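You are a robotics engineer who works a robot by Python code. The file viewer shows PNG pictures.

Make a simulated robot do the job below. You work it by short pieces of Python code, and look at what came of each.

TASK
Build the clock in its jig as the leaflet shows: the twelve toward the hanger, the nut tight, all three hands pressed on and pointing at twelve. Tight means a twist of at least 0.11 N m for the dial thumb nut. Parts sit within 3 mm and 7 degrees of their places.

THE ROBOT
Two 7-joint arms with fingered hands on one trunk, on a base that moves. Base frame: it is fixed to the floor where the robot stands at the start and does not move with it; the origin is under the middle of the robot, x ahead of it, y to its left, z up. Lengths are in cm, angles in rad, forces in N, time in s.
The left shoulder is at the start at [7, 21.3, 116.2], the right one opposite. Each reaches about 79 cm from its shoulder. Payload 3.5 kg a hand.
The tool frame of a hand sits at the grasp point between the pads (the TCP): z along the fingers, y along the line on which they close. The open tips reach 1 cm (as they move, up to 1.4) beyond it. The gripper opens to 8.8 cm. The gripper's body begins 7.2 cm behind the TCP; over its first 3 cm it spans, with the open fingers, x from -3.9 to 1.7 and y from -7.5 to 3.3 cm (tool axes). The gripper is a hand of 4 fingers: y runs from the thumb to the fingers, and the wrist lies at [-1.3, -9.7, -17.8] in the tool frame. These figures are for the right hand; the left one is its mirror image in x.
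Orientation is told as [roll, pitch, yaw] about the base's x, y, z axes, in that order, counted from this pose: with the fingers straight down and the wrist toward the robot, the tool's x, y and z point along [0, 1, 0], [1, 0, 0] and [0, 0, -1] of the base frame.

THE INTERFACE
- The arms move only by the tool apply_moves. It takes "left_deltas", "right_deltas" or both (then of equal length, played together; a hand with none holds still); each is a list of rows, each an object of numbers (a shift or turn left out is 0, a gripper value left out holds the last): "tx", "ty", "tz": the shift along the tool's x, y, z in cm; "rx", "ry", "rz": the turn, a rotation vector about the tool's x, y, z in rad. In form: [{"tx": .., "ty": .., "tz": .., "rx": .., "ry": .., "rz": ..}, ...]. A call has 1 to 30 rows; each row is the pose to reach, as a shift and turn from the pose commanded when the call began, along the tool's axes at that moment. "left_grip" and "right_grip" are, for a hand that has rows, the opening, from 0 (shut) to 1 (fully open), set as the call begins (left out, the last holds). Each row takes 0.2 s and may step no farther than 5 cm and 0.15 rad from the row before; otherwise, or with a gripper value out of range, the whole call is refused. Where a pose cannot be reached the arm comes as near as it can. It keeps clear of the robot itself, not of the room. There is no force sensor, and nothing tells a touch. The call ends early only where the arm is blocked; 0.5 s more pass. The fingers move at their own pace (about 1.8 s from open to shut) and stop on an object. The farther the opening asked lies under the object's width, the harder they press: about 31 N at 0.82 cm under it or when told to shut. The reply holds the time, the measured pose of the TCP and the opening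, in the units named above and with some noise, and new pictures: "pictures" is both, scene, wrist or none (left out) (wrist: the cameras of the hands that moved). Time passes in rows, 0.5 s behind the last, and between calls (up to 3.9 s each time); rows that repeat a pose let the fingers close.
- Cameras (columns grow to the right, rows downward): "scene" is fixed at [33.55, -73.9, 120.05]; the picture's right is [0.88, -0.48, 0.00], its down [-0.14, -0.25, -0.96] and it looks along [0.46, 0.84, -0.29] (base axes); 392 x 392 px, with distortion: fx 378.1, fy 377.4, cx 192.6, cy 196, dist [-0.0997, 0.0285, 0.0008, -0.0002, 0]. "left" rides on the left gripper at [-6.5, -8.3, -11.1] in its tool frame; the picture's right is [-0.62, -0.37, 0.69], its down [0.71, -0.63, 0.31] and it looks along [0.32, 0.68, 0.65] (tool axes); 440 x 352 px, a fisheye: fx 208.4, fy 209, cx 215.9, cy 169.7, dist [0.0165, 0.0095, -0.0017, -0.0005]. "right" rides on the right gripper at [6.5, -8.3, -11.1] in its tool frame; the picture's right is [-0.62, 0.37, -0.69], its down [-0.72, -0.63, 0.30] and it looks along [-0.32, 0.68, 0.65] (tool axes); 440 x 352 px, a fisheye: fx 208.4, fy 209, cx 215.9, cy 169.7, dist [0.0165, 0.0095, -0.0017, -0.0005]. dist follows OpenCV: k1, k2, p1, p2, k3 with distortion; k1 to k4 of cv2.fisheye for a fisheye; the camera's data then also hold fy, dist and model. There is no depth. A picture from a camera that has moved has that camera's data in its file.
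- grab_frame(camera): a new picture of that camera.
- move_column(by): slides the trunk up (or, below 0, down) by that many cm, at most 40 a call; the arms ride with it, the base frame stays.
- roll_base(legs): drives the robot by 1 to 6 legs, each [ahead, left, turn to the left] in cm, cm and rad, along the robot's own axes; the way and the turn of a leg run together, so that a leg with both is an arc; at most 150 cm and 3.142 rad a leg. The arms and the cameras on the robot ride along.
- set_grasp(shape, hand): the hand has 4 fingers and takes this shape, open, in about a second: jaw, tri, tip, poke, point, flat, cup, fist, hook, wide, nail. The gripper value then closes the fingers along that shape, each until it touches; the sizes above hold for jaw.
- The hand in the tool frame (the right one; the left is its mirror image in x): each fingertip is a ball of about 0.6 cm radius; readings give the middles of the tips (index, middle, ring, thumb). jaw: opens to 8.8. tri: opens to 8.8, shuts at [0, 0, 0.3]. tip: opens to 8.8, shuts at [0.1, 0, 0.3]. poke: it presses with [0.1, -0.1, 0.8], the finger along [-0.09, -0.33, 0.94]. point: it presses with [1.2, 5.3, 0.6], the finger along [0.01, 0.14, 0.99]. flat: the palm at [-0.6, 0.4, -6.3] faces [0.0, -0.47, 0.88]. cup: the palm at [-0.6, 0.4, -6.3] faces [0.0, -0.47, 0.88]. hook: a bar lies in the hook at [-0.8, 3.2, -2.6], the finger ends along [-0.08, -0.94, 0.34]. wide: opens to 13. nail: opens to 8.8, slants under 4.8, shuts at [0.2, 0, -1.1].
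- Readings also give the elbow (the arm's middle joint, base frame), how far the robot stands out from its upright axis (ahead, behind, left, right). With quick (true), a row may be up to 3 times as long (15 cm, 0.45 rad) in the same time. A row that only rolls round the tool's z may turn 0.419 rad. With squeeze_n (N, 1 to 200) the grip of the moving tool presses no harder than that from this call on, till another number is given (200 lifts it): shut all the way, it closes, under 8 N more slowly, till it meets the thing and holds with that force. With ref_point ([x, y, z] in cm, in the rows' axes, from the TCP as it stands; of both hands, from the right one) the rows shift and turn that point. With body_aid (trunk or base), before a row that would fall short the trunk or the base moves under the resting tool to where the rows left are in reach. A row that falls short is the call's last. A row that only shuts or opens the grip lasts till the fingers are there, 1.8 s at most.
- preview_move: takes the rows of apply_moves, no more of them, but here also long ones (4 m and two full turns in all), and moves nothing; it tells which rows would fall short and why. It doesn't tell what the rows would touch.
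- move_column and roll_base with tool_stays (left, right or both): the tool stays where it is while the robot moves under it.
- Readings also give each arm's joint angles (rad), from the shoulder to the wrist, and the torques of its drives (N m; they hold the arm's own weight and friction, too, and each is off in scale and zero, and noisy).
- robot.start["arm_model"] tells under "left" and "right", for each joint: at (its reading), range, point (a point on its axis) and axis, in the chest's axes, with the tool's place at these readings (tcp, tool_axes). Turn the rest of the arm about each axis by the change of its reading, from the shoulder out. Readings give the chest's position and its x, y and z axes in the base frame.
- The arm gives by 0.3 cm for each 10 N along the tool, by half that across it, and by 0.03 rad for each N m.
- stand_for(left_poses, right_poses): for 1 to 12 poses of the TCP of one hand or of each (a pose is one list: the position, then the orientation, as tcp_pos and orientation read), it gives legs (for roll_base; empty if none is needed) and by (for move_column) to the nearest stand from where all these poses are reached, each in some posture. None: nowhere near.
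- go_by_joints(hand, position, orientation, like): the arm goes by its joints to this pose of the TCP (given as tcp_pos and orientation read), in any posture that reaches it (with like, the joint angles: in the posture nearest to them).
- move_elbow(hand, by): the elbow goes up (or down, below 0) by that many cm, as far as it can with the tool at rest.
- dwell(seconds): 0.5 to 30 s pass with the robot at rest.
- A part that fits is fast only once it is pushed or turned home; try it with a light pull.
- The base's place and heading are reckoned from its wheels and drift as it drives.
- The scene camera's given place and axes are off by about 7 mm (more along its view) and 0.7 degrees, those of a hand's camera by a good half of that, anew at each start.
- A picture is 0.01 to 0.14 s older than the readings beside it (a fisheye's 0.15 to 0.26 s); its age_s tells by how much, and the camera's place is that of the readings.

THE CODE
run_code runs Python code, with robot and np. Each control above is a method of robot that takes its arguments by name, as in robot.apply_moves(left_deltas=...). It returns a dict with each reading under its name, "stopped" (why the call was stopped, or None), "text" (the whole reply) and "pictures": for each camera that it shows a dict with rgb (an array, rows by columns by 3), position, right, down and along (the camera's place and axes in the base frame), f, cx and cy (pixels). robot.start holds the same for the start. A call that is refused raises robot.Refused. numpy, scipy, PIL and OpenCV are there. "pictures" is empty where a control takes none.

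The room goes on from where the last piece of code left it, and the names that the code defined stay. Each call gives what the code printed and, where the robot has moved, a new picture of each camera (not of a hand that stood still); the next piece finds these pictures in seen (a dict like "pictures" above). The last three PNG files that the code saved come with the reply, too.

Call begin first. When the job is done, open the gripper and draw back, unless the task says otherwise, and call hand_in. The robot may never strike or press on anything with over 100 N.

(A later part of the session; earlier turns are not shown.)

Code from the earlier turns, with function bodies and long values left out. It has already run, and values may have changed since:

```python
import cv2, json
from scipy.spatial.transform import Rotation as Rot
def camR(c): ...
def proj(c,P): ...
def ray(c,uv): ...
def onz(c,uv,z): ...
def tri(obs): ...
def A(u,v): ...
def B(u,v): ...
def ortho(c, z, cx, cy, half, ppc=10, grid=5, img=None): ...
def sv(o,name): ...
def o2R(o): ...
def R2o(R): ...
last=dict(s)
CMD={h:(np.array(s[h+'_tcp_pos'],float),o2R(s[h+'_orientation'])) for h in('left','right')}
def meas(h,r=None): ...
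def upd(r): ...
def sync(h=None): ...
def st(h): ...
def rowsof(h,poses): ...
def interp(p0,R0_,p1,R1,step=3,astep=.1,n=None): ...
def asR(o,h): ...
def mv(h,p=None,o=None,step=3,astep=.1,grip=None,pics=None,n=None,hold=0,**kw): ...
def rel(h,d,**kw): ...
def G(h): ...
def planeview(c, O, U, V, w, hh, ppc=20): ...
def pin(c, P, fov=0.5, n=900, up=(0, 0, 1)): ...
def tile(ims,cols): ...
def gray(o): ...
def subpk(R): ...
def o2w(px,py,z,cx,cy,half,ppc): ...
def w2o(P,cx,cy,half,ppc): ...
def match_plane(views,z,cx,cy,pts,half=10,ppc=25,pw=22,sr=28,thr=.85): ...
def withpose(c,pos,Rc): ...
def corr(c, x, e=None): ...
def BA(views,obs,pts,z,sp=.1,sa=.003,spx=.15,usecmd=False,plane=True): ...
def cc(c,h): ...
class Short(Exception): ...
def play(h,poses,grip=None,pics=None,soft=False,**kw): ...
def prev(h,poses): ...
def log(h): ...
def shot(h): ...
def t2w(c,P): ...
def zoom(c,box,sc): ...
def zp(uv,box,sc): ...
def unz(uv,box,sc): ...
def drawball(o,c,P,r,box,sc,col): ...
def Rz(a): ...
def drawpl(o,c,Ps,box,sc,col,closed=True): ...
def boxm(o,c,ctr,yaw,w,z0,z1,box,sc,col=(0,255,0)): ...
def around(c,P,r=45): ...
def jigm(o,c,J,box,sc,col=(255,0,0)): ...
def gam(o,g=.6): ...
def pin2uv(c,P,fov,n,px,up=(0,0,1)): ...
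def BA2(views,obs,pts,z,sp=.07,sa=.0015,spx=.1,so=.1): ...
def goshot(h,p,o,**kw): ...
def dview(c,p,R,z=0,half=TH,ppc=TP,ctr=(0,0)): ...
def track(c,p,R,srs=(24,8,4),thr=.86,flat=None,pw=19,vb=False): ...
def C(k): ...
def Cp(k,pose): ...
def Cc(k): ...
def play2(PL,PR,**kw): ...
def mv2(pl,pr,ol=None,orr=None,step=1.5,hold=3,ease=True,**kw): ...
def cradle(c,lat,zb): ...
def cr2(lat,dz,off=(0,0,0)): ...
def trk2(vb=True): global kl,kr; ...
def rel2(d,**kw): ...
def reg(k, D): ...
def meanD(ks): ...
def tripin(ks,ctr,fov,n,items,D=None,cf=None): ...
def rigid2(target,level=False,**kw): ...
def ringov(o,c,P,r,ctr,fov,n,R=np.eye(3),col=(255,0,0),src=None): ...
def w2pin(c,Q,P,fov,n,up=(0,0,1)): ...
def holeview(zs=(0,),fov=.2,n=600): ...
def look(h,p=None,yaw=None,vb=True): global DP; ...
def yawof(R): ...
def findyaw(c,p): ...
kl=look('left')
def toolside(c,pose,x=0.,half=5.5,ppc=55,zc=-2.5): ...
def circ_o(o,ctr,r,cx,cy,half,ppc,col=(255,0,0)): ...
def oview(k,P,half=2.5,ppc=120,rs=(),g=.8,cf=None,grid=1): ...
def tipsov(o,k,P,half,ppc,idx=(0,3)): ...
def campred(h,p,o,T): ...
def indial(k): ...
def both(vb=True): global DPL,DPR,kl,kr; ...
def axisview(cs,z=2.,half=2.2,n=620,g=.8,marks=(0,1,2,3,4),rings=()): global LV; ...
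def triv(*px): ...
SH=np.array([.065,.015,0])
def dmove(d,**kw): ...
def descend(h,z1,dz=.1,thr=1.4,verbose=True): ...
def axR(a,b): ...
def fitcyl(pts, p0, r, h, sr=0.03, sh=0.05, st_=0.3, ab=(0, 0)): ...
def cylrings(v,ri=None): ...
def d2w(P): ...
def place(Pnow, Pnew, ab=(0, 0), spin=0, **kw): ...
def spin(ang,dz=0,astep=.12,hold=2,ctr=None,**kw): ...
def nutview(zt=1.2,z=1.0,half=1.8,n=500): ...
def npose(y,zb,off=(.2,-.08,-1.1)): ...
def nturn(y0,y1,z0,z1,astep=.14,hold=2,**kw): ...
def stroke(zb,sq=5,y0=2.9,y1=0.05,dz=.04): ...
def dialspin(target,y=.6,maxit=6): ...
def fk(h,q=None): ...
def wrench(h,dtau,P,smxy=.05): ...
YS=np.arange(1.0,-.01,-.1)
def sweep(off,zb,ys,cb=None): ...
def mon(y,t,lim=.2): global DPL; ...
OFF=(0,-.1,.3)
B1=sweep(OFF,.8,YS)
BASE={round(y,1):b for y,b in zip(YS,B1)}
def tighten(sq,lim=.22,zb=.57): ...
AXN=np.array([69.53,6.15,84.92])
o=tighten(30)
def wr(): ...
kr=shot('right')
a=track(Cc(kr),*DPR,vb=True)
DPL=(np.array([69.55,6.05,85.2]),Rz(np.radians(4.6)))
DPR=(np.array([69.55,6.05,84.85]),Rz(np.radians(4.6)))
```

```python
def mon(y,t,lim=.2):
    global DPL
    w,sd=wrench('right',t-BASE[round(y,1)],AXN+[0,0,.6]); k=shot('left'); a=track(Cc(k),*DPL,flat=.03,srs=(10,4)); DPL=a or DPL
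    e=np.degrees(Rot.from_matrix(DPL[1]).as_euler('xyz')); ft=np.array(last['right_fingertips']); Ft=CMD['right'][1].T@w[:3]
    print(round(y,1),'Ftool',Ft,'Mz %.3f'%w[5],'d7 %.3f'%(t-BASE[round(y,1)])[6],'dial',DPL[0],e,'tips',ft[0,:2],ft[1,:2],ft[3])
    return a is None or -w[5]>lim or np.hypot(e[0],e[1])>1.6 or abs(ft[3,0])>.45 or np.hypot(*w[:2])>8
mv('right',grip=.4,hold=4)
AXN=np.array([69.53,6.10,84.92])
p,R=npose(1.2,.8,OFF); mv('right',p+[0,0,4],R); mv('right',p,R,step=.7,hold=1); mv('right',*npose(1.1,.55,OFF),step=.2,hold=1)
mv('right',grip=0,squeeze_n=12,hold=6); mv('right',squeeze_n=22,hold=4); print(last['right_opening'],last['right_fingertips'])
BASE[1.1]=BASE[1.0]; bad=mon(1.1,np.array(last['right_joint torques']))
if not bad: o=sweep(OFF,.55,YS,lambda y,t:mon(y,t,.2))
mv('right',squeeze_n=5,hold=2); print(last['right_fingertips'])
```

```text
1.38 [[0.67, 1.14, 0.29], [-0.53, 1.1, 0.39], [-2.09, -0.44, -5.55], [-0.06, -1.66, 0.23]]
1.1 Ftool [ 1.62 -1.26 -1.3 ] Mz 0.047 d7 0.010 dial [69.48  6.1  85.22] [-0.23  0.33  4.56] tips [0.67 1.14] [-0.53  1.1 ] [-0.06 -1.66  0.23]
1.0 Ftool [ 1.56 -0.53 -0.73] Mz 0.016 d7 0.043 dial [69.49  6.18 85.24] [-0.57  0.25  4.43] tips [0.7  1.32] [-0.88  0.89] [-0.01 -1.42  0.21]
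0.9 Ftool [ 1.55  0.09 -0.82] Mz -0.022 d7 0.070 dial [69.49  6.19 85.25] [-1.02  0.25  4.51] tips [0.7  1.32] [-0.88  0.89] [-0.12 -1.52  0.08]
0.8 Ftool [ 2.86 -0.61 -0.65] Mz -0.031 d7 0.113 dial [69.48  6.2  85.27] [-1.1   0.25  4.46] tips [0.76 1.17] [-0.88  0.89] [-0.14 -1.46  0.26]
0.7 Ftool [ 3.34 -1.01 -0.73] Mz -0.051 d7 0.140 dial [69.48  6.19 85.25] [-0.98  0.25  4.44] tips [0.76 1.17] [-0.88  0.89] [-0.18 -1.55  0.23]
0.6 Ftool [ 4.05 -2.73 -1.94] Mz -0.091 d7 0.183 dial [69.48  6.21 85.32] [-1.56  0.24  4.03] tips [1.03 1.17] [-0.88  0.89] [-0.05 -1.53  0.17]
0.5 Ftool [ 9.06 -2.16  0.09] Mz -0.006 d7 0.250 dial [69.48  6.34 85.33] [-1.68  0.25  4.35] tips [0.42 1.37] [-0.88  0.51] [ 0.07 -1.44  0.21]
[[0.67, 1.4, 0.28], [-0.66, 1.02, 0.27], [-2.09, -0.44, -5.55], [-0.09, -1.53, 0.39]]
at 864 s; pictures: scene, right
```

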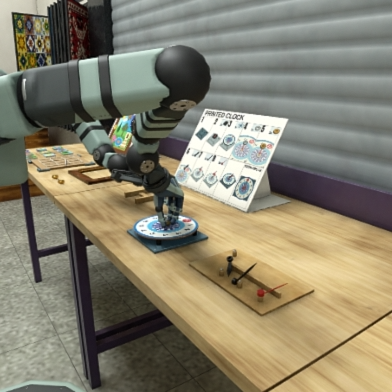

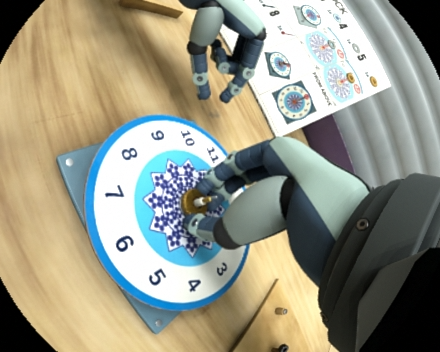

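```python
mv('right',grip=.4,hold=5); mv('right',*npose(.5,.8,OFF)); mv('right',*npose(.2,.8,OFF),hold=3)
def nutref():
    ims=[]
    for i in range(4):
        k=shot('left'); k['D']=track(Cc(k),*DPL,flat=.03,srs=(10,4,3)); c=indial(k); P=np.array([SH[0],SH[1],1.2]); ims.append(pin(c,P,2*np.arctan(1.8/np.linalg.norm(P-c['position'])),360).astype(float))
    return np.mean(ims,0).astype(np.uint8)
def nutshift(a,b):
    out=[]
    for (y0,y1,x0,x1) in((235,300,130,230),(30,140,150,210)):
        R=cv2.matchTemplate(gray(b)[y0-12:y1+12,x0-12:x1+12],gray(a)[y0:y1,x0:x1],cv2.TM_CCOEFF_NORMED); k=subpk(R); out.append(k[1]-12)
    print('nut down by %.3f cm (nut %.2f px, shaft %.2f px)'%((out[0]-out[1])/100/.9,*out))
NR0=nutref(); nutshift(NR0,nutref())
YL=np.round(np.arange(2.7,-.01,-.1),1)
def sweep2(zb,ys,cb=None):
    out=[]
    for y in ys:
        p,R=npose(y,zb,OFF); play('right',[(p+SHF,R)]*2); out.append(np.array(last['right_joint torques']))
        if cb and cb(y,out[-1]): break
    return out
SHF=np.zeros(3); BB=[]
for rep in range(2):
    nturn_=lambda: mv('right',*npose(2.9,.8,OFF),astep=.14,hold=1)
    nturn_(); mv('right',*npose(2.8,.8,OFF)); BB.append(sweep2(.8,YL))
BB=np.array(BB); print((BB[0]-BB[1]).std(0)); BASE={float(y):b for y,b in zip(YL,BB.mean(0))}
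print([round(wrench('right',d,AXN)[0][5],3) for d in (BB[0]-BB[1])[-6:]]); sv(cv2.resize(NR0,None,fx=2,fy=2),'a.png')
```

```text
nut down by 0.000 cm (nut -0.00 px, shaft -0.04 px)
[0.53 0.25 0.14 0.24 0.07 0.09 0.03]
[np.float64(0.074), np.float64(0.002), np.float64(-0.003), np.float64(-0.02), np.float64(0.075), np.float64(0.02)]
at 916 s; pictures: scene, right, a.png
```

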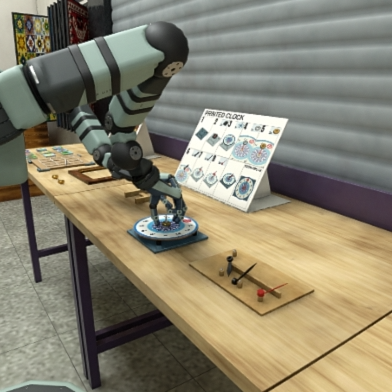

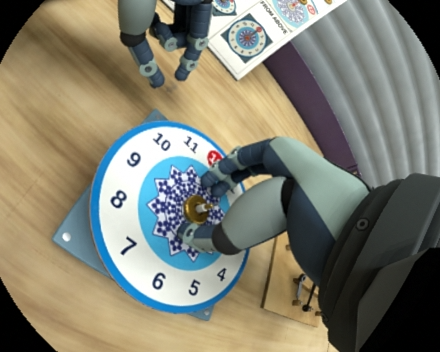

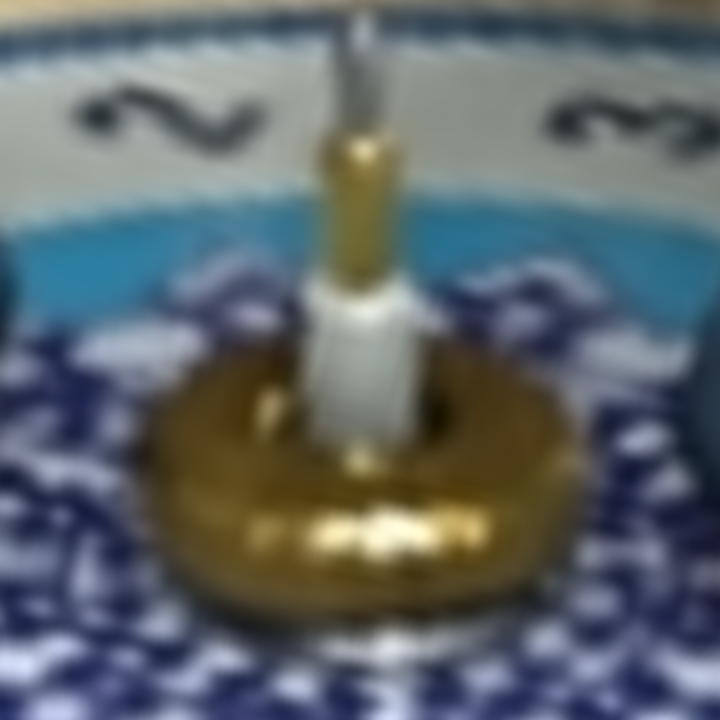

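```python
LOG=[]
def mon2(y,t,lim=.3,gain=.012):
    global DPL,SHF
    w,sd=wrench('right',t-BASE[float(y)],AXN+[0,0,.6]); k=shot('left'); a=track(Cc(k),*DPL,flat=.03,srs=(10,4),thr=.84); DPL=a or DPL
    e=np.degrees(Rot.from_matrix(DPL[1]).as_euler('xyz')); ft=np.array(last['right_fingertips']); Ft=CMD['right'][1].T@w[:3]
    SHF=np.clip(SHF-gain*np.r_[w[:2],0],-.25,.25); LOG.append(np.r_[y,Ft,w[5]])
    print(y,'Ft',Ft,'Mz %.3f'%w[5],'d7 %.2f'%(t-BASE[float(y)])[6],'dial',e,'shf',SHF[:2],'x',ft[[0,1,3],0],'y',ft[[0,1,3],1])
    return -w[5]>lim or np.hypot(e[0],e[1])>1.9 or abs(ft[3,0])>.5 or np.hypot(*w[:2])>8
def longstroke(sq,zb=.57,**kw):
    global SHF,LOG
    SHF=np.zeros(3); LOG=[]
    mv('right',*npose(2.9,.8,OFF),astep=.14,hold=1); mv('right',*npose(2.8,zb,OFF),step=.2,hold=1)
    mv('right',grip=0,squeeze_n=sq,hold=7); sweep2(zb,YL,lambda y,t:mon2(y,t,**kw))
    mv('right',squeeze_n=4,hold=1); print(last['right_fingertips'])
    if abs(last['right_fingertips'][3][0])<.6:
        mv('right',grip=.4,hold=5); mv('right',*npose(R2o(CMD['right'][1])[2],.8,OFF)); mv('right',*npose(.2,.8,OFF),astep=.14,hold=3)
longstroke(17); NR1=nutref(); nutshift(NR0,NR1); sv(cv2.resize(np.hstack([NR0,NR1]),None,fx=1.6,fy=1.6),'a.png')
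```

```text
2.7 Ft [1.48 1.92 2.9 ] Mz -0.035 d7 0.07 dial [-0.17  0.28  4.27] shf [0.03 0.01] x [ 0.81 -0.72 -0.23] y [ 1.22  1.12 -1.54]
2.6 Ft [ 0.13 -0.15  3.05] Mz -0.106 d7 0.07 dial [-0.19  0.3   4.07] shf [0.03 0.01] x [ 0.78 -0.72 -0.33] y [ 1.26  1.12 -1.54]
2.5 Ft [ 0.52 -0.24  1.89] Mz -0.089 d7 0.07 dial [-0.19  0.32  3.23] shf [0.03 0.02] x [ 0.77 -0.68 -0.1 ] y [ 1.08  1.26 -1.6 ]
2.4 Ft [ 0.22  0.61 -0.23] Mz -0.081 d7 0.07 dial [-0.28  0.21  3.13] shf [0.04 0.01] x [ 0.77 -0.68 -0.1 ] y [ 1.08  1.26 -1.6 ]
2.3 Ft [-0.34 -1.42 -0.68] Mz -0.163 d7 0.12 dial [-0.22  0.32  3.02] shf [0.02 0.02] x [ 0.81 -0.64 -0.08] y [ 1.13  1.19 -1.61]
2.2 Ft [-8.07 -5.21  3.57] Mz -0.244 d7 -0.11 dial [-0.56  0.35  3.35] shf [-0.09  0.02] x [ 0.58 -1.    1.06] y [ 0.58  0.77 -0.67]
[[0.62, 0.69, 0.31], [-0.74, 0.8, 0.39], [-2.11, -0.36, -5.55], [1.13, -0.24, 0.09]]
Traceback (most recent call last):
  File "code102", line 18, in <module>
    longstroke(17); NR1=nutref(); nutshift(NR0,NR1); sv(cv2.resize(np.hstack([NR0,NR1]),None,fx=1.6,fy=1.6),'a.png')
                                  ~~~~~~~~^^^^^^^^^
  File "code101", line 11, in nutshift
    R=cv2.matchTemplate(gray(b)[y0-12:y1+12,x0-12:x1+12],gray(a)[y0:y1,x0:x1],cv2.TM_CCOEFF_NORMED); k=subpk(R); out.append(k[1]-12)
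                                                                                                                            ~^^^
TypeError: 'NoneType' object is not subscriptable
at 929 s; pictures: scene, right
```

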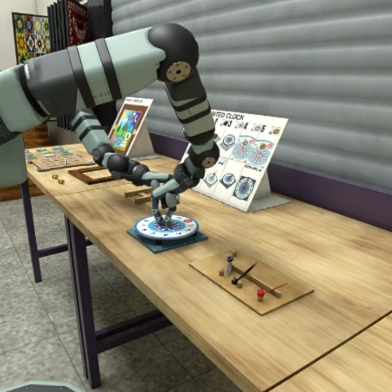

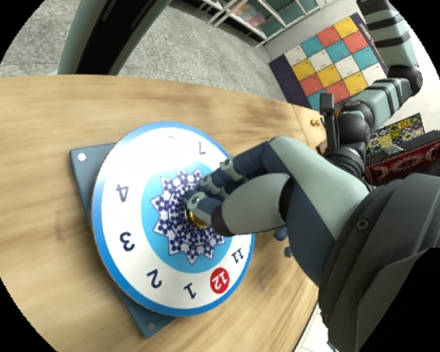

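```python
Rr=CMD['right'][1]; rel('right',Rr@[.9,1.0,-.1],step=.3,hold=2); print(last['right_fingertips'])
rel('right',[0,0,5],step=.6,hold=1); mv('right',grip=.4,hold=8,squeeze_n=200); print(last['right_fingertips'])
p,R=npose(.2,.8,OFF); mv('right',p+[0,0,5],R,astep=.14); mv('right',p,R,step=.7,hold=3)
both(); NR1=nutref(); nutshift(NR0,NR1); sv(cv2.resize(np.hstack([NR0,NR1]),None,fx=1.6,fy=1.6),'a.png')
```

```text
[[0.75, 0.43, 0.3], [-0.69, 0.52, 0.31], [-2.13, -0.4, -5.29], [0.37, -0.82, 0.18]]
[[0.8, 2.3, 0.28], [-0.69, 2.34, 0.39], [-2.11, -0.61, -4.73], [0.07, -2.4, 0.16]]
n 15 med px 0.023 pos [69.6   6.02 85.22] rpy [-0.22  0.35  3.94]
n 15 med px 0.028 pos [69.6   6.02 84.87] rpy [-0.05  0.38  4.06]
Traceback (most recent call last):
  File "code103", line 5, in <module>
    both(); NR1=nutref(); nutshift(NR0,NR1); sv(cv2.resize(np.hstack([NR0,NR1]),None,fx=1.6,fy=1.6),'a.png')
                          ~~~~~~~~^^^^^^^^^
  File "code101", line 11, in nutshift
    R=cv2.matchTemplate(gray(b)[y0-12:y1+12,x0-12:x1+12],gray(a)[y0:y1,x0:x1],cv2.TM_CCOEFF_NORMED); k=subpk(R); out.append(k[1]-12)
                                                                                                                            ~^^^
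TypeError: 'NoneType' object is not subscriptable
at 942 s; pictures: scene, right
```

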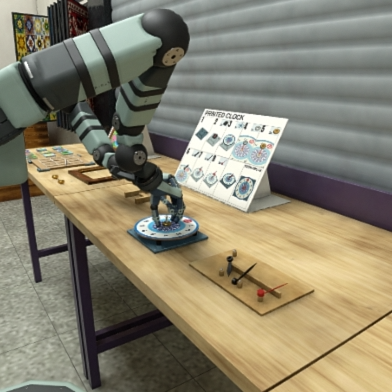

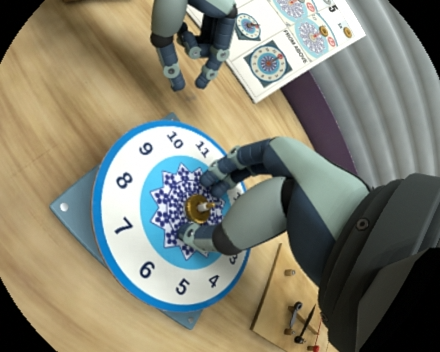

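```python
sv(cv2.resize(np.hstack([NR0,NR1]),None,fx=1.7,fy=1.7),'a.png')
def prof(a,x0=150,x1=215): return gray(a)[:,x0:x1].mean(1)
def cen(p,y0,y1):
    w=np.maximum(p[y0:y1]-np.percentile(p[y0:y1],55),0); return (w*np.arange(y0,y1)).sum()/w.sum()
for a in (NR0,NR1): print(cen(prof(a),245,295),cen(prof(a,172,190),60,95),cen(prof(a,165,195),130,175))
```

```text
266.2219697523847 74.43906765176531 155.6437623093924
266.56113187519856 73.97773315486327 155.21380480786942
at 942 s; pictures: a.png
```

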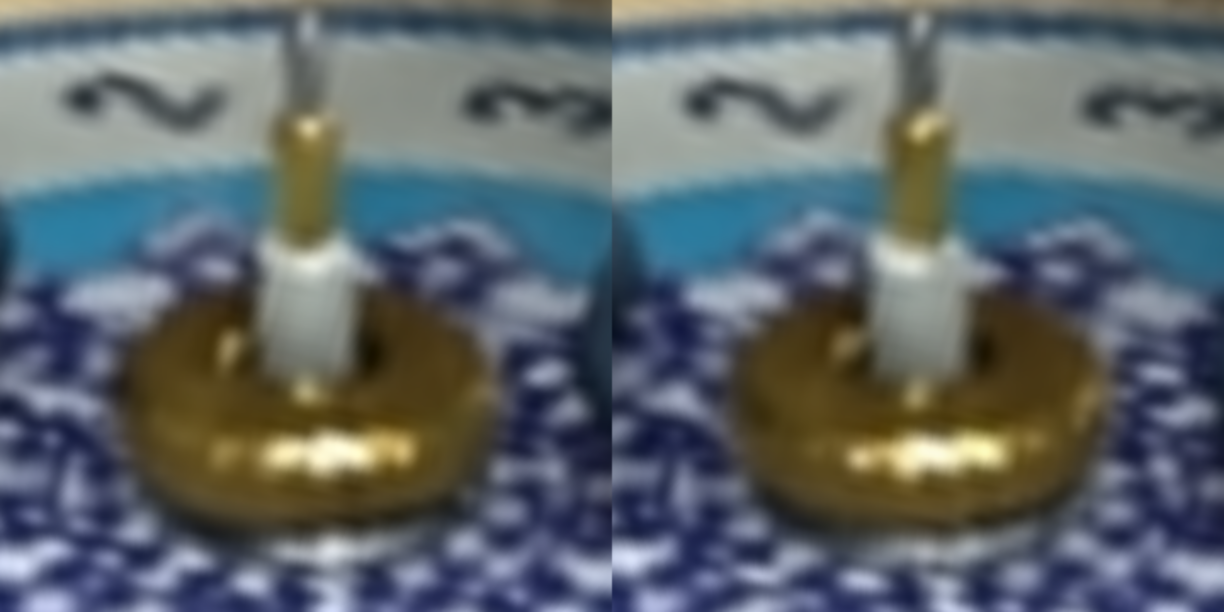

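```python
def base_at(y):
    ys=YL[::-1]; B=np.array([BASE[float(v)] for v in ys]); w=np.exp(-.5*((ys-y)/.15)**2); Xd=np.c_[np.ones(len(ys)),ys-y]
    return np.linalg.lstsq(Xd*w[:,None]**.5,B*w[:,None]**.5,rcond=None)[0][0]
def recover():
    Rr=CMD['right'][1]; rel('right',Rr@[.9,1.0,-.1],step=.3,hold=2); rel('right',[0,0,5],step=.6,hold=1); mv('right',grip=.4,hold=8,squeeze_n=200)
def short(sq,y0=2.6,bias=.1,lim=.17,nmax=9,zb=.56,dy=.05):
    global DPL
    off=(bias,-.1,.3); p,R=npose(y0+.1,.8,off)
    if CMD['right'][0][2]>p[2]+1: mv('right',p+[0,0,4],R,astep=.14)
    mv('right',p,R,astep=.14,step=.8,hold=1); mv('right',*npose(y0,zb,off),step=.2,hold=1)
    mv('right',grip=0,squeeze_n=12,hold=6); mv('right',squeeze_n=sq,hold=2); out=[]
    for i in range(nmax+1):
        y=y0-dy*i
        if i: play('right',[npose(y,zb,off)]*2)
        d=np.array(last['right_joint torques'])-base_at(y); w,_=wrench('right',d,AXN+[0,0,.6]); Ft=CMD['right'][1].T@w[:3]; ft=np.array(last['right_fingertips'])
        print(round(y,2),'Ft',Ft,'Mz %.3f'%w[5],'d7 %.2f'%d[6],'x',ft[[0,1,3],0],'y',ft[[0,1,3],1]); out.append(w[5])
        if (i>1 and -w[5]>lim) or abs(ft[3,0])>.45 or np.hypot(*w[:2])>7: break
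    mv('right',squeeze_n=4,hold=1)
    if abs(last['right_fingertips'][3][0])>.6: print('thumb skidded'); recover()
    else: mv('right',grip=.4,hold=5); mv('right',*npose(y,.8,OFF))
    k=shot('left'); DPL=track(Cc(k),*DPL,flat=.03,vb=True) or DPL; return out
AXN=np.array([69.58,6.08,84.92])
o=short(22)
```

```text
2.6 Ft [ 2.12 -0.12  1.58] Mz 0.003 d7 0.04 x [ 0.71 -0.76 -0.18] y [ 1.02  0.84 -1.31]
2.55 Ft [ 0.43 -8.82  3.06] Mz -0.107 d7 -0.01 x [ 0.71 -0.5  -0.46] y [0.41 0.51 0.42]
n 14 med px 0.029 pos [69.61  6.   85.2 ] rpy [-0.25  0.31  4.04]
at 956 s; pictures: scene, right
```

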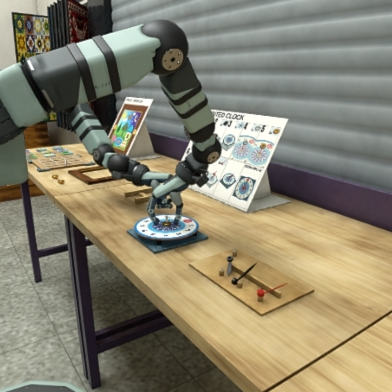

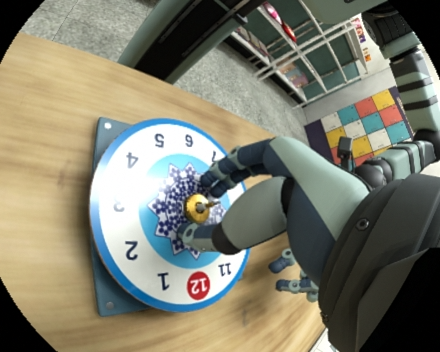

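```python
def short(sq,y0=2.6,bias=0,lim=.18,nmax=12,zb=.54,dy=.05,g=.18):
    global DPL
    off=(bias,-.1,.3); p,R=npose(y0+.1,.8,off)
    if CMD['right'][0][2]>p[2]+1: mv('right',p+[0,0,4],R,astep=.14)
    mv('right',p,R,astep=.14,step=.8,hold=1); mv('right',*npose(y0,zb,off),step=.2,hold=1)
    mv('right',grip=g,squeeze_n=sq,hold=7); out=[]
    for i in range(nmax+1):
        y=y0-dy*i
        if i: play('right',[npose(y,zb,off)]*2)
        d=np.array(last['right_joint torques'])-base_at(y); w,_=wrench('right',d,AXN+[0,0,.6]); Ft=CMD['right'][1].T@w[:3]; ft=np.array(last['right_fingertips'])
        print(round(y,2),'Ft',Ft,'Mz %.3f'%w[5],'d7 %.2f'%d[6],'x',ft[[0,1,3],0],'y',ft[[0,1,3],1]); out.append(w[5])
        if (i>1 and -w[5]>lim) or abs(ft[3,0])>.5 or ft[3,1]>-.9 or np.hypot(*w[:2])>7: break
    mv('right',squeeze_n=4,hold=1)
    if abs(last['right_fingertips'][3][0])>.6: print('thumb skidded'); recover()
    else: mv('right',grip=.4,hold=5); mv('right',*npose(y,.8,OFF))
    k=shot('left'); DPL=track(Cc(k),*DPL,flat=.03,vb=True) or DPL; return out
o=short(17,y0=2.7)
```

```text
2.7 Ft [-1.43  0.6   2.55] Mz -0.049 d7 -0.02 x [ 0.74 -0.79  0.07] y [ 1.4   1.4  -1.54]
2.65 Ft [-2.39  0.37  2.67] Mz -0.040 d7 -0.06 x [ 0.7  -0.83  0.  ] y [ 1.27  1.36 -1.52]
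2.6 Ft [-2.58  0.23  1.16] Mz -0.071 d7 -0.04 x [ 0.75 -0.65  0.01] y [ 1.22  1.52 -1.4 ]
2.55 Ft [-0.92  0.    1.74] Mz -0.033 d7 -0.01 x [ 0.78 -0.78 -0.09] y [ 1.38  1.39 -1.43]
2.5 Ft [-1.28 -0.02  0.81] Mz -0.072 d7 0.01 x [ 0.78 -0.66 -0.08] y [ 1.38  1.41 -1.49]
2.45 Ft [-1.76  0.32  2.  ] Mz -0.083 d7 -0.00 x [ 0.78 -0.84 -0.08] y [ 1.38  1.36 -1.49]
2.4 Ft [-1.24  0.62  2.94] Mz -0.081 d7 0.01 x [ 0.78 -0.84 -0.08] y [ 1.38  1.36 -1.49]
2.35 Ft [-0.22  0.67  2.54] Mz -0.059 d7 0.02 x [ 0.66 -0.68 -0.12] y [ 1.31  1.44 -1.5 ]
2.3 Ft [-0.17  0.9   3.01] Mz -0.070 d7 0.04 x [ 0.68 -0.68 -0.01] y [ 1.29  1.44 -1.48]
2.25 Ft [-1.13  0.26  0.37] Mz -0.087 d7 0.03 x [ 0.68 -0.68 -0.03] y [ 1.29  1.44 -1.59]
2.2 Ft [-0.11  0.93  1.44] Mz -0.072 d7 0.05 x [ 0.85 -0.68  0.  ] y [ 1.3   1.44 -1.44]
2.15 Ft [-1.49  0.38  2.3 ] Mz -0.067 d7 -0.01 x [ 0.66 -0.82  0.15] y [ 1.3   1.35 -1.55]
2.1 Ft [-2.45  0.16  0.72] Mz -0.086 d7 -0.02 x [ 0.66 -0.78  0.19] y [ 1.3   1.41 -1.53]
n 14 med px 0.038 pos [69.56  6.09 85.22] rpy [-0.23  0.31  3.42]
at 974 s; pictures: scene, right
```

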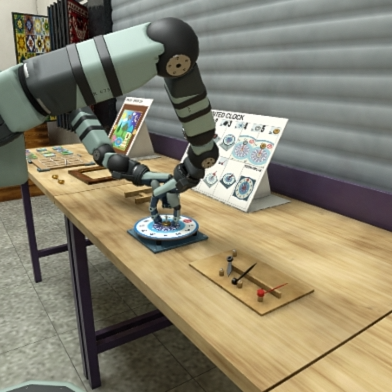

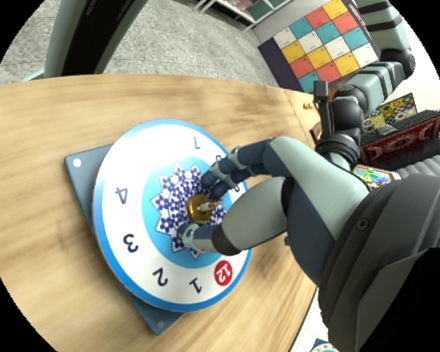

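```python
o=short(24,y0=2.7,g=.135,lim=.2,nmax=14)
```

```text
2.7 Ft [-1.79 -0.44  1.91] Mz -0.042 d7 -0.04 x [ 0.69 -0.79  0.12] y [ 1.35  1.45 -1.4 ]
2.65 Ft [-1.79 -0.05  2.61] Mz -0.035 d7 -0.04 x [ 0.82 -0.79  0.02] y [ 1.24  1.45 -1.35]
2.6 Ft [-2.87  0.84  2.73] Mz -0.075 d7 -0.05 x [ 0.74 -0.79 -0.03] y [ 1.1   1.45 -1.5 ]
2.55 Ft [-3.4   0.56  3.37] Mz -0.166 d7 0.01 x [ 0.73 -0.79 -0.12] y [ 1.18  1.45 -1.42]
2.5 Ft [-3.2   0.68  2.93] Mz -0.172 d7 0.02 x [ 0.73 -0.79 -0.13] y [ 1.18  1.45 -1.54]
2.45 Ft [-1.08  0.71  2.15] Mz -0.117 d7 0.05 x [ 0.73 -0.79 -0.13] y [ 1.18  1.45 -1.54]
2.4 Ft [-1.5   0.47  1.48] Mz -0.101 d7 0.03 x [ 0.73 -0.79 -0.13] y [ 1.18  1.45 -1.54]
2.35 Ft [-0.31  0.43  1.4 ] Mz -0.092 d7 0.05 x [ 0.73 -0.79 -0.13] y [ 1.18  1.22 -1.54]
2.3 Ft [-0.53  2.69  3.12] Mz -0.148 d7 0.10 x [ 0.73 -0.79 -0.13] y [ 1.18  1.22 -1.54]
2.25 Ft [1.37 2.18 0.84] Mz -0.095 d7 0.12 x [ 0.66 -0.84 -0.02] y [ 1.14  1.26 -1.25]
2.2 Ft [-1.5  -0.5   0.04] Mz -0.088 d7 0.02 x [ 0.68 -0.84  0.43] y [ 1.    1.26 -1.3 ]
2.15 Ft [-1.74  0.72  3.26] Mz -0.043 d7 -0.04 x [ 0.72 -0.71  0.13] y [ 1.14  1.3  -1.39]
2.1 Ft [-3.22  0.76  3.15] Mz -0.083 d7 -0.05 x [ 0.66 -0.71  0.19] y [ 0.98  1.3  -1.46]
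2.05 Ft [-7.54  0.16  4.84] Mz -0.152 d7 -0.13 x [ 0.69 -0.83  0.63] y [ 0.96  1.33 -1.21]
n 17 med px 0.02 pos [69.57  6.13 85.23] rpy [-0.25  0.31  4.01]
at 993 s; pictures: scene, right
```

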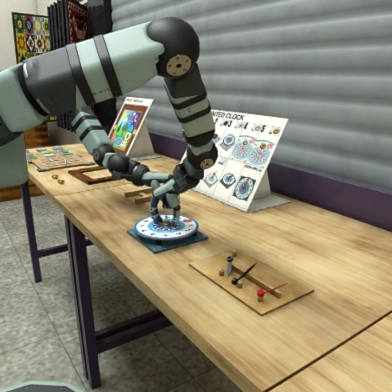

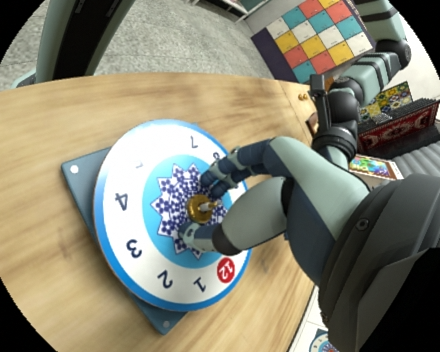

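```python
def rd(y,tag=''):
    d=np.array(last['right_joint torques'])-base_at(y); w,_=wrench('right',d,AXN+[0,0,.8]); Ft=CMD['right'][1].T@w[:3]; ft=np.array(last['right_fingertips'])
    print(tag,round(y,2),'Ft',Ft,'Mz %.3f'%w[5],'d7 %.2f'%d[6],'x',ft[[0,1,3],0],'y',ft[[0,1,3],1],'z',ft[[0,1,3],2]); return Ft,w[5],ft
mv('right',grip=.4,hold=3); AXN=np.array([69.56,6.13,84.92])
OFC=(0.03,-.05,.3)
mv('right',*npose(2.7,2.0,OFC),step=.5,astep=.12,hold=1); mv('right',grip=.14,squeeze_n=25,hold=8); rd(2.7,'free')
zb=1.6
while zb>.55:
    mv('right',*npose(2.7,zb,OFC),hold=1); Ft,mz,ft=rd(2.7,'zb %.2f'%zb)
    if Ft[2]>24 or np.hypot(*Ft[:2])>7: break
    zb-=.12
sv(nutview(.85,z=1.3,n=600,half=2.4),'a.png')
```

```text
free 2.7 Ft [-0.14 -0.33  1.  ] Mz -0.011 d7 -0.01 x [ 0.68 -0.7  -0.01] y [ 1.2   1.21 -1.35] z [0.28 0.34 0.32]
zb 1.60 2.7 Ft [-0.51 -0.39  1.83] Mz -0.048 d7 0.00 x [ 0.68 -0.7  -0.01] y [ 1.2   1.21 -1.35] z [0.28 0.34 0.32]
zb 1.48 2.7 Ft [-0.16 -0.24  1.5 ] Mz 0.002 d7 -0.02 x [ 0.68 -0.7  -0.01] y [ 1.2   1.21 -1.35] z [0.28 0.34 0.32]
zb 1.36 2.7 Ft [-0.37  0.07  2.5 ] Mz -0.039 d7 0.00 x [ 0.68 -0.7  -0.01] y [ 1.2   1.21 -1.35] z [0.28 0.34 0.32]
zb 1.24 2.7 Ft [-0.29  0.1   3.57] Mz -0.016 d7 -0.02 x [ 0.68 -0.7  -0.01] y [ 1.2   1.21 -1.35] z [0.28 0.34 0.32]
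zb 1.12 2.7 Ft [-0.69  0.92  5.92] Mz -0.052 d7 -0.02 x [ 0.68 -0.7  -0.01] y [ 1.2   1.21 -1.35] z [0.28 0.34 0.32]
zb 1.00 2.7 Ft [-0.92 -0.27  7.19] Mz -0.076 d7 -0.03 x [ 0.67 -0.7   0.02] y [ 1.    1.21 -1.11] z [0.28 0.34 0.19]
zb 0.88 2.7 Ft [-2.39 -0.3  11.6 ] Mz -0.133 d7 -0.06 x [ 0.67 -0.7   0.  ] y [ 1.    1.21 -1.08] z [0.28 0.34 0.12]
zb 0.76 2.7 Ft [-2.83  0.45 14.67] Mz -0.153 d7 -0.08 x [ 0.67 -0.8   0.  ] y [ 1.    1.25 -1.08] z [0.28 0.31 0.12]
zb 0.64 2.7 Ft [-2.64  0.63 17.22] Mz -0.169 d7 -0.07 x [ 0.75 -0.66  0.  ] y [ 0.91  1.21 -1.08] z [0.2  0.27 0.12]
n 20 med px 0.031 pos [69.63  6.08 85.17] rpy [-0.2   0.35  4.01]
n 16 med px 0.055 pos [69.53  6.21 84.32] rpy [-0.36 -0.02  4.12]
at 1005 s; pictures: scene, right, a.png
```

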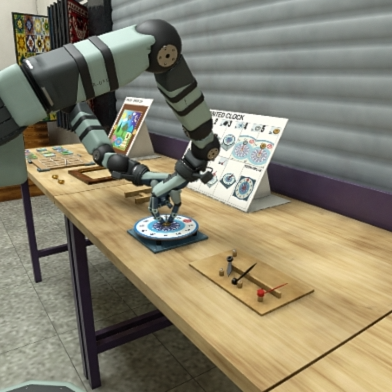

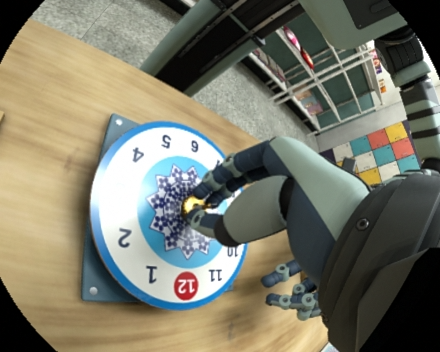

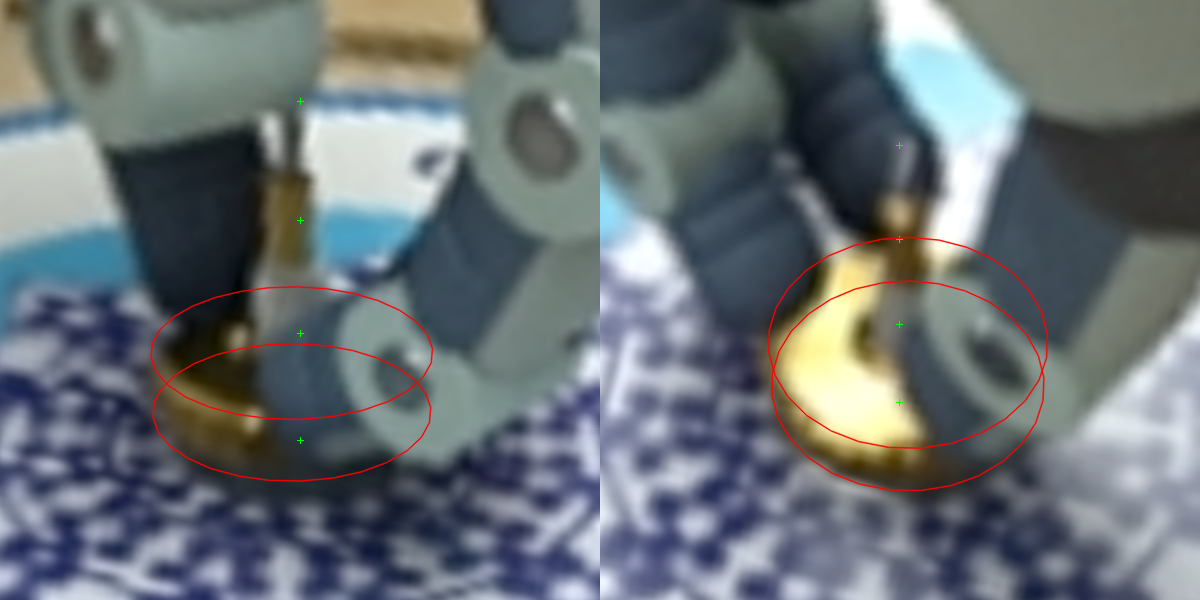

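```python
zb=.64
for i in range(3):
    zb-=.12; mv('right',*npose(2.7,zb,OFC),hold=1); Ft,mz,ft=rd(2.7,'zb %.2f'%zb)
    if Ft[2]>25: break
RAW=[np.array(last['right_joint torques'])-base_at(2.7)]
for y in np.arange(2.65,1.79,-.05):
    play('right',[npose(y,zb,OFC)]*2); Ft,mz,ft=rd(y); RAW.append(np.array(last['right_joint torques'])-base_at(y))
    if abs(ft[3,0])>.5 or np.hypot(*Ft[:2])>10 or Ft[2]>40 or mz<-.55: break
print(np.array(RAW)); sv(nutview(.85,z=1.3,n=600,half=2.4),'a.png')
```

```text
zb 0.52 2.7 Ft [-2.03  1.33 19.32] Mz -0.143 d7 -0.09 x [ 0.75 -0.67  0.08] y [ 0.91  1.18 -1.13] z [0.2  0.31 0.06]
zb 0.40 2.7 Ft [-2.83  0.61 21.02] Mz -0.185 d7 -0.10 x [ 0.75 -0.73 -0.03] y [ 0.91  1.15 -1.06] z [0.2  0.32 0.13]
zb 0.28 2.7 Ft [-3.11  1.74 24.45] Mz -0.179 d7 -0.13 x [ 0.75 -0.73 -0.03] y [ 0.91  1.15 -1.06] z [0.2  0.32 0.13]
 2.65 Ft [-5.55 -0.47 24.4 ] Mz -0.310 d7 -0.12 x [ 0.65 -0.77 -0.03] y [ 0.84  1.1  -1.06] z [0.22 0.2  0.13]
 2.6 Ft [-7.06  0.53 27.  ] Mz -0.325 d7 -0.17 x [ 0.65 -0.76 -0.11] y [ 0.84  1.17 -1.22] z [0.22 0.37 0.12]
 2.55 Ft [-6.62  0.53 25.27] Mz -0.290 d7 -0.15 x [ 0.66 -0.76 -0.16] y [ 0.91  1.17 -1.04] z [0.27 0.37 0.05]
 2.5 Ft [-6.31  0.44 24.42] Mz -0.313 d7 -0.11 x [ 0.68 -0.76 -0.16] y [ 0.76  1.17 -1.04] z [0.18 0.37 0.05]
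 2.45 Ft [-7.17  0.83 24.31] Mz -0.329 d7 -0.13 x [ 0.68 -0.76 -0.25] y [ 0.76  1.17 -1.03] z [0.18 0.37 0.07]
 2.4 Ft [-7.13  0.83 24.05] Mz -0.347 d7 -0.11 x [ 0.74 -0.72 -0.25] y [ 0.74  1.08 -1.03] z [0.21 0.29 0.07]
 2.35 Ft [-6.61  1.41 23.74] Mz -0.334 d7 -0.09 x [ 0.72 -0.8  -0.33] y [ 0.84  1.21 -1.07] z [0.24 0.33 0.2 ]
 2.3 Ft [-6.87  1.76 23.3 ] Mz -0.338 d7 -0.11 x [ 0.72 -0.69 -0.42] y [ 0.84  1.21 -1.12] z [0.24 0.23 0.09]
 2.25 Ft [-4.79  2.47 22.52] Mz -0.265 d7 -0.09 x [ 0.8  -0.69 -0.42] y [ 0.73  1.21 -1.12] z [0.25 0.23 0.09]
 2.2 Ft [-4.86  2.56 22.24] Mz -0.274 d7 -0.07 x [ 0.71 -0.69 -0.39] y [ 0.83  1.21 -0.99] z [0.21 0.23 0.14]
 2.15 Ft [-4.66  2.58 21.74] Mz -0.214 d7 -0.11 x [ 0.71 -0.69 -0.43] y [ 0.83  1.21 -1.09] z [0.21 0.23 0.08]
 2.1 Ft [-4.82  2.44 21.1 ] Mz -0.259 d7 -0.07 x [ 0.71 -0.76 -0.48] y [ 0.83  1.04 -1.02] z [0.21 0.24 0.1 ]
 2.05 Ft [-3.61  2.08 20.27] Mz -0.209 d7 -0.07 x [ 0.71 -0.76 -0.48] y [ 0.83  1.04 -1.02] z [0.21 0.24 0.1 ]
 2.0 Ft [-3.5   2.2  19.87] Mz -0.224 d7 -0.04 x [ 0.71 -0.75 -0.51] y [ 0.83  1.08 -1.13] z [0.21 0.37 0.11]
[[-9.67 -1.24 -2.23  2.1   0.48  2.13 -0.13]
 [-9.25 -0.66 -2.04  0.54  0.43  2.73 -0.12]
 [-9.08 -0.95 -2.01  1.31  0.37  3.2  -0.17]
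 [-8.09 -0.66 -2.18  1.36  0.36  3.02 -0.15]
 [-8.   -0.64 -2.41  1.05  0.55  2.93 -0.11]
 [-7.67 -0.63 -2.28  0.89  0.48  3.06 -0.13]
 [-8.66 -0.53 -2.44  0.17  0.59  2.83 -0.11]
 [-7.8  -0.81 -2.62  0.73  0.74  2.81 -0.09]
 [-7.73 -0.56 -2.53  0.66  0.66  2.75 -0.11]
 [-7.95 -0.59 -2.95  1.33  0.85  2.25 -0.09]
 [-7.8  -0.58 -3.04  1.16  0.94  2.23 -0.07]
 [-8.49 -0.98 -3.11  0.41  0.98  1.88 -0.11]
 [-8.38 -0.73 -3.14  0.12  1.07  1.92 -0.07]
 [-7.77 -0.4  -3.48  0.74  1.27  1.78 -0.07]
 [-7.88 -0.38 -3.56  0.47  1.33  1.64 -0.04]]
n 21 med px 0.039 pos [69.66  6.09 85.14] rpy [-0.23  0.36  3.82]
n 17 med px 0.045 pos [69.64  6.08 84.01] rpy [-0.57  0.09  3.6 ]
at 1020 s; pictures: scene, right, a.png
```

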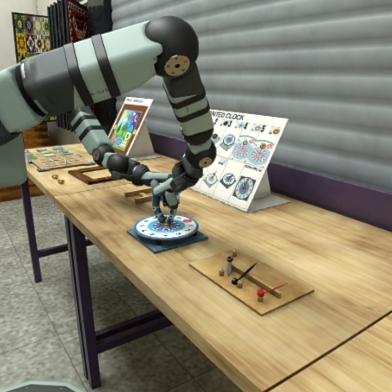

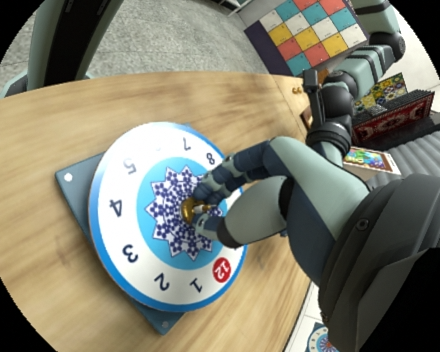

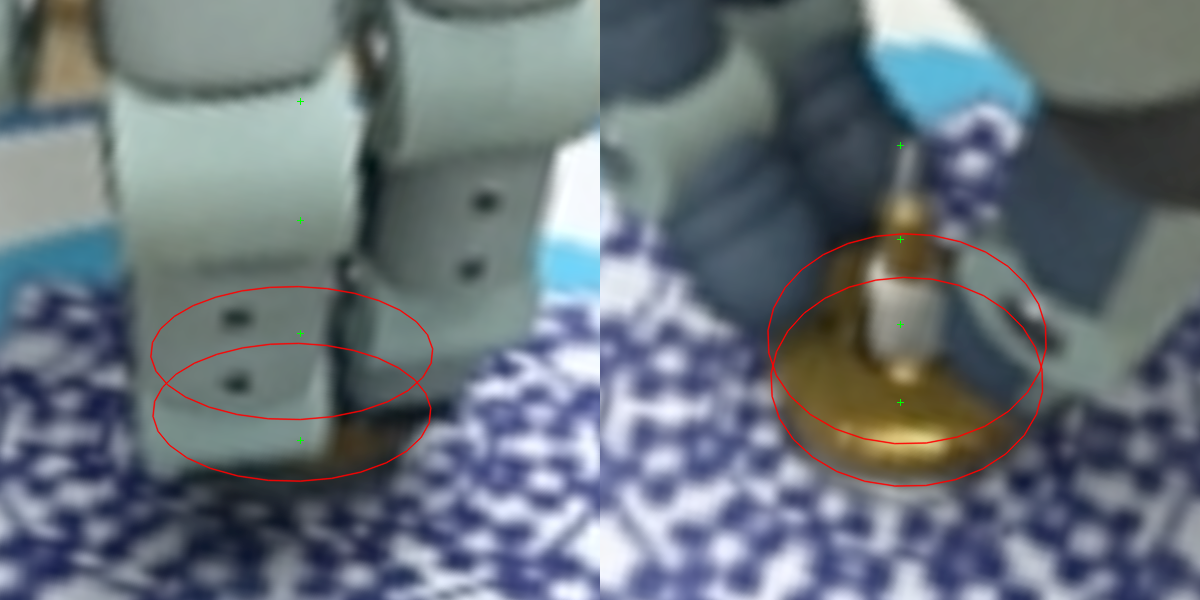

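```python
mv('right',*npose(2.0,1.5,OFC),step=.25,hold=1); print(last['right_fingertips']); mv('right',grip=.4,hold=6)
mv('right',*npose(2.0,1.5,OFF)); mv('right',*npose(.2,1.5,OFF),astep=.14); mv('right',*npose(.2,.8,OFF),step=.4,hold=3)
both(); NR2=nutref()
for a in (NR0,NR1,NR2): print(cen(prof(a),245,295),cen(prof(a,172,190),60,95),cen(prof(a,165,195),130,175))
sv(cv2.resize(np.hstack([NR0,NR1,NR2]),None,fx=1.3,fy=1.3),'a.png')
```

```text
[[0.74, 1.08, 0.33], [-0.74, 1.13, 0.33], [-2.15, -0.63, -4.79], [-0.03, -1.26, 0.31]]
n 16 med px 0.029 pos [69.5   6.02 85.23] rpy [-0.21  0.36  3.91]
n 15 med px 0.038 pos [69.57  6.08 84.89] rpy [-0.14  0.32  3.89]
266.2219697523847 74.43906765176531 155.6437623093924
266.56113187519856 73.97773315486327 155.21380480786942
266.9365750720657 75.6470287206801 155.37799856355693
at 1028 s; pictures: scene, right, a.png
```

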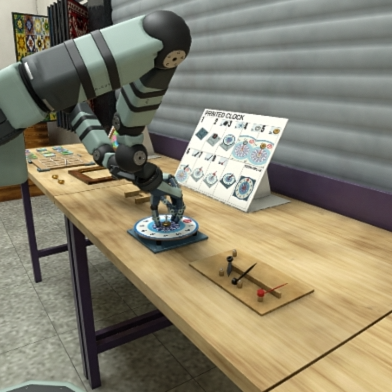

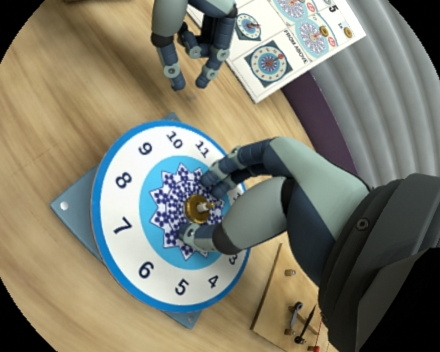

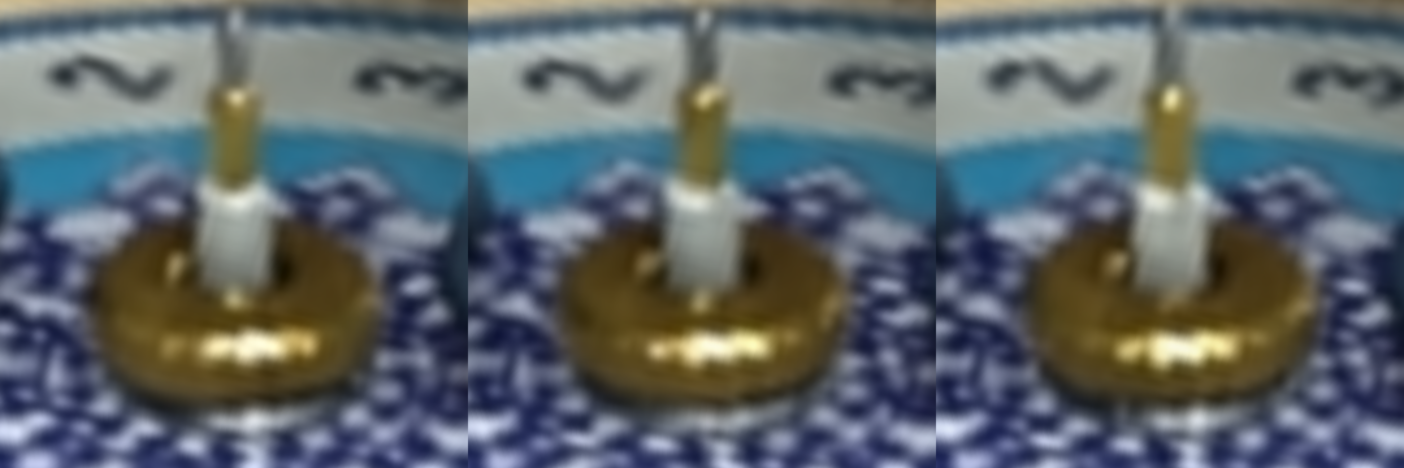

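```python
def state():
    t=[];r=[]
    for i in range(2):
        upd(robot.dwell(seconds=.5)); t.append(last['right_joint torques']); both(False); r.append(np.r_[yawof(DPR[1]),yawof(DPL[1]),DPR[0]-DPL[0]])
    return np.mean(t,0),np.mean(r,0)
def windtest(y0,g=.11,sq=19,n=7,zb=.6,dy=.05):
    off=(0.03,-.1,.3); mv('right',*npose(y0+.1,.8,off),astep=.14,step=.8,hold=1); mv('right',*npose(y0,zb,off),step=.2,hold=1)
    mv('right',grip=g,squeeze_n=sq,hold=7); ok=True
    for i in range(n+1):
        y=y0-dy*i
        if i: play('right',[npose(y,zb,off)]*2)
        Ft,mz,ft=rd(y)
        if abs(ft[3,0])>.5 or ft[3,1]>-.9 or np.hypot(*Ft[:2])>7: ok=False; break
    if ok: t1,r1=state()
    if not ok: mv('right',squeeze_n=4,hold=1)
    if abs(last['right_fingertips'][3][0])>.6: print('thumb skidded'); recover(); return
    mv('right',grip=.4,hold=6)
    if ok:
        t2,r2=state(); d=r2-r1; w,_=wrench('right',t1-t2,AXN+[0,0,.6])
        print('springback deg %.3f -> %.3f N m'%(d[0]-d[1],np.radians(d[0]-d[1])/.03),'shift',d[2:],'| torque change F',CMD['right'][1].T@w[:3],'Mz %.3f'%w[5])
    mv('right',*npose(y,.8,off))
AXN=np.array([69.56,6.10,84.92])
windtest(1.0); windtest(.6)
```

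```text
1.0 Ft [0.39 1.02 1.39] Mz -0.012 d7 0.03 x [ 0.83 -0.79  0.07] y [ 1.17  1.18 -1.19] z [0.29 0.29 0.14]
 0.95 Ft [-1.13  3.84  4.68] Mz 0.020 d7 -0.03 x [ 0.64 -0.79 -0.16] y [ 1.14  1.18 -1.34] z [0.27 0.29 0.19]
 0.9 Ft [-1.59  2.59  2.79] Mz -0.004 d7 -0.03 x [ 0.64 -0.67  0.  ] y [ 1.14  1.19 -1.29] z [0.27 0.28 0.22]
 0.85 Ft [-0.03  2.97  3.73] Mz -0.047 d7 0.04 x [ 0.86 -0.67 -0.07] y [ 1.09  1.19 -1.14] z [0.33 0.28 0.19]
 0.8 Ft [-0.7   2.15  1.57] Mz -0.052 d7 0.03 x [ 0.86 -0.67 -0.07] y [ 1.09  1.19 -1.14] z [0.33 0.28 0.19]
 0.75 Ft [-1.76  4.27  2.72] Mz -0.091 d7 0.04 x [ 0.86 -0.67 -0.07] y [ 1.09  1.19 -1.14] z [0.33 0.28 0.19]
 0.7 Ft [-2.07  2.76  1.47] Mz -0.058 d7 0.00 x [ 0.86 -0.67 -0.07] y [ 1.09  1.19 -1.14] z [0.33 0.28 0.19]
 0.65 Ft [-1.81  3.53  1.63] Mz -0.132 d7 0.08 x [ 0.78 -0.67 -0.07] y [ 1.13  1.19 -1.14] z [0.14 0.28 0.19]
springback deg 0.195 -> 0.114 N m shift [-0.06 -0.01 -0.01] | torque change F [-1.93  3.61  0.77] Mz -0.091
 0.6 Ft [2.14 0.65 1.2 ] Mz 0.013 d7 0.05 x [ 0.59 -0.8   0.  ] y [ 1.55  1.22 -1.32] z [0.33 0.2  0.23]
 0.55 Ft [1.57 1.26 1.31] Mz -0.035 d7 0.08 x [ 0.59 -0.79 -0.13] y [ 1.55  1.29 -1.26] z [0.33 0.16 0.21]
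 0.5 Ft [ 1.03  0.61 -0.03] Mz -0.076 d7 0.10 x [ 0.75 -0.79 -0.02] y [ 1.45  1.29 -1.4 ] z [0.32 0.16 0.24]
 0.45 Ft [1.81 2.43 2.83] Mz 0.003 d7 0.06 x [ 0.75 -0.71 -0.02] y [ 1.45  1.29 -1.4 ] z [0.32 0.18 0.24]
 0.4 Ft [ 0.83  1.35 -0.35] Mz -0.085 d7 0.11 x [ 0.82 -0.84 -0.19] y [ 1.39  1.17 -1.35] z [0.29 0.24 0.13]
 0.35 Ft [1.34 2.45 0.31] Mz -0.123 d7 0.16 x [ 0.82 -0.84 -0.2 ] y [ 1.39  1.17 -1.3 ] z [0.29 0.24 0.21]
 0.3 Ft [1.83 2.23 1.03] Mz -0.141 d7 0.18 x [ 0.76 -0.84 -0.32] y [ 1.41  1.17 -1.28] z [0.34 0.24 0.11]
 0.25 Ft [0.86 4.4  2.53] Mz -0.139 d7 0.16 x [ 0.72 -0.86 -0.06] y [ 1.36  1.35 -1.43] z [0.19 0.16 0.24]
springback deg 0.364 -> 0.212 N m shift [-0.1   0.   -0.04] | torque change F [0.07 4.08 0.61] Mz -0.098
at 1056 s; pictures: scene
```

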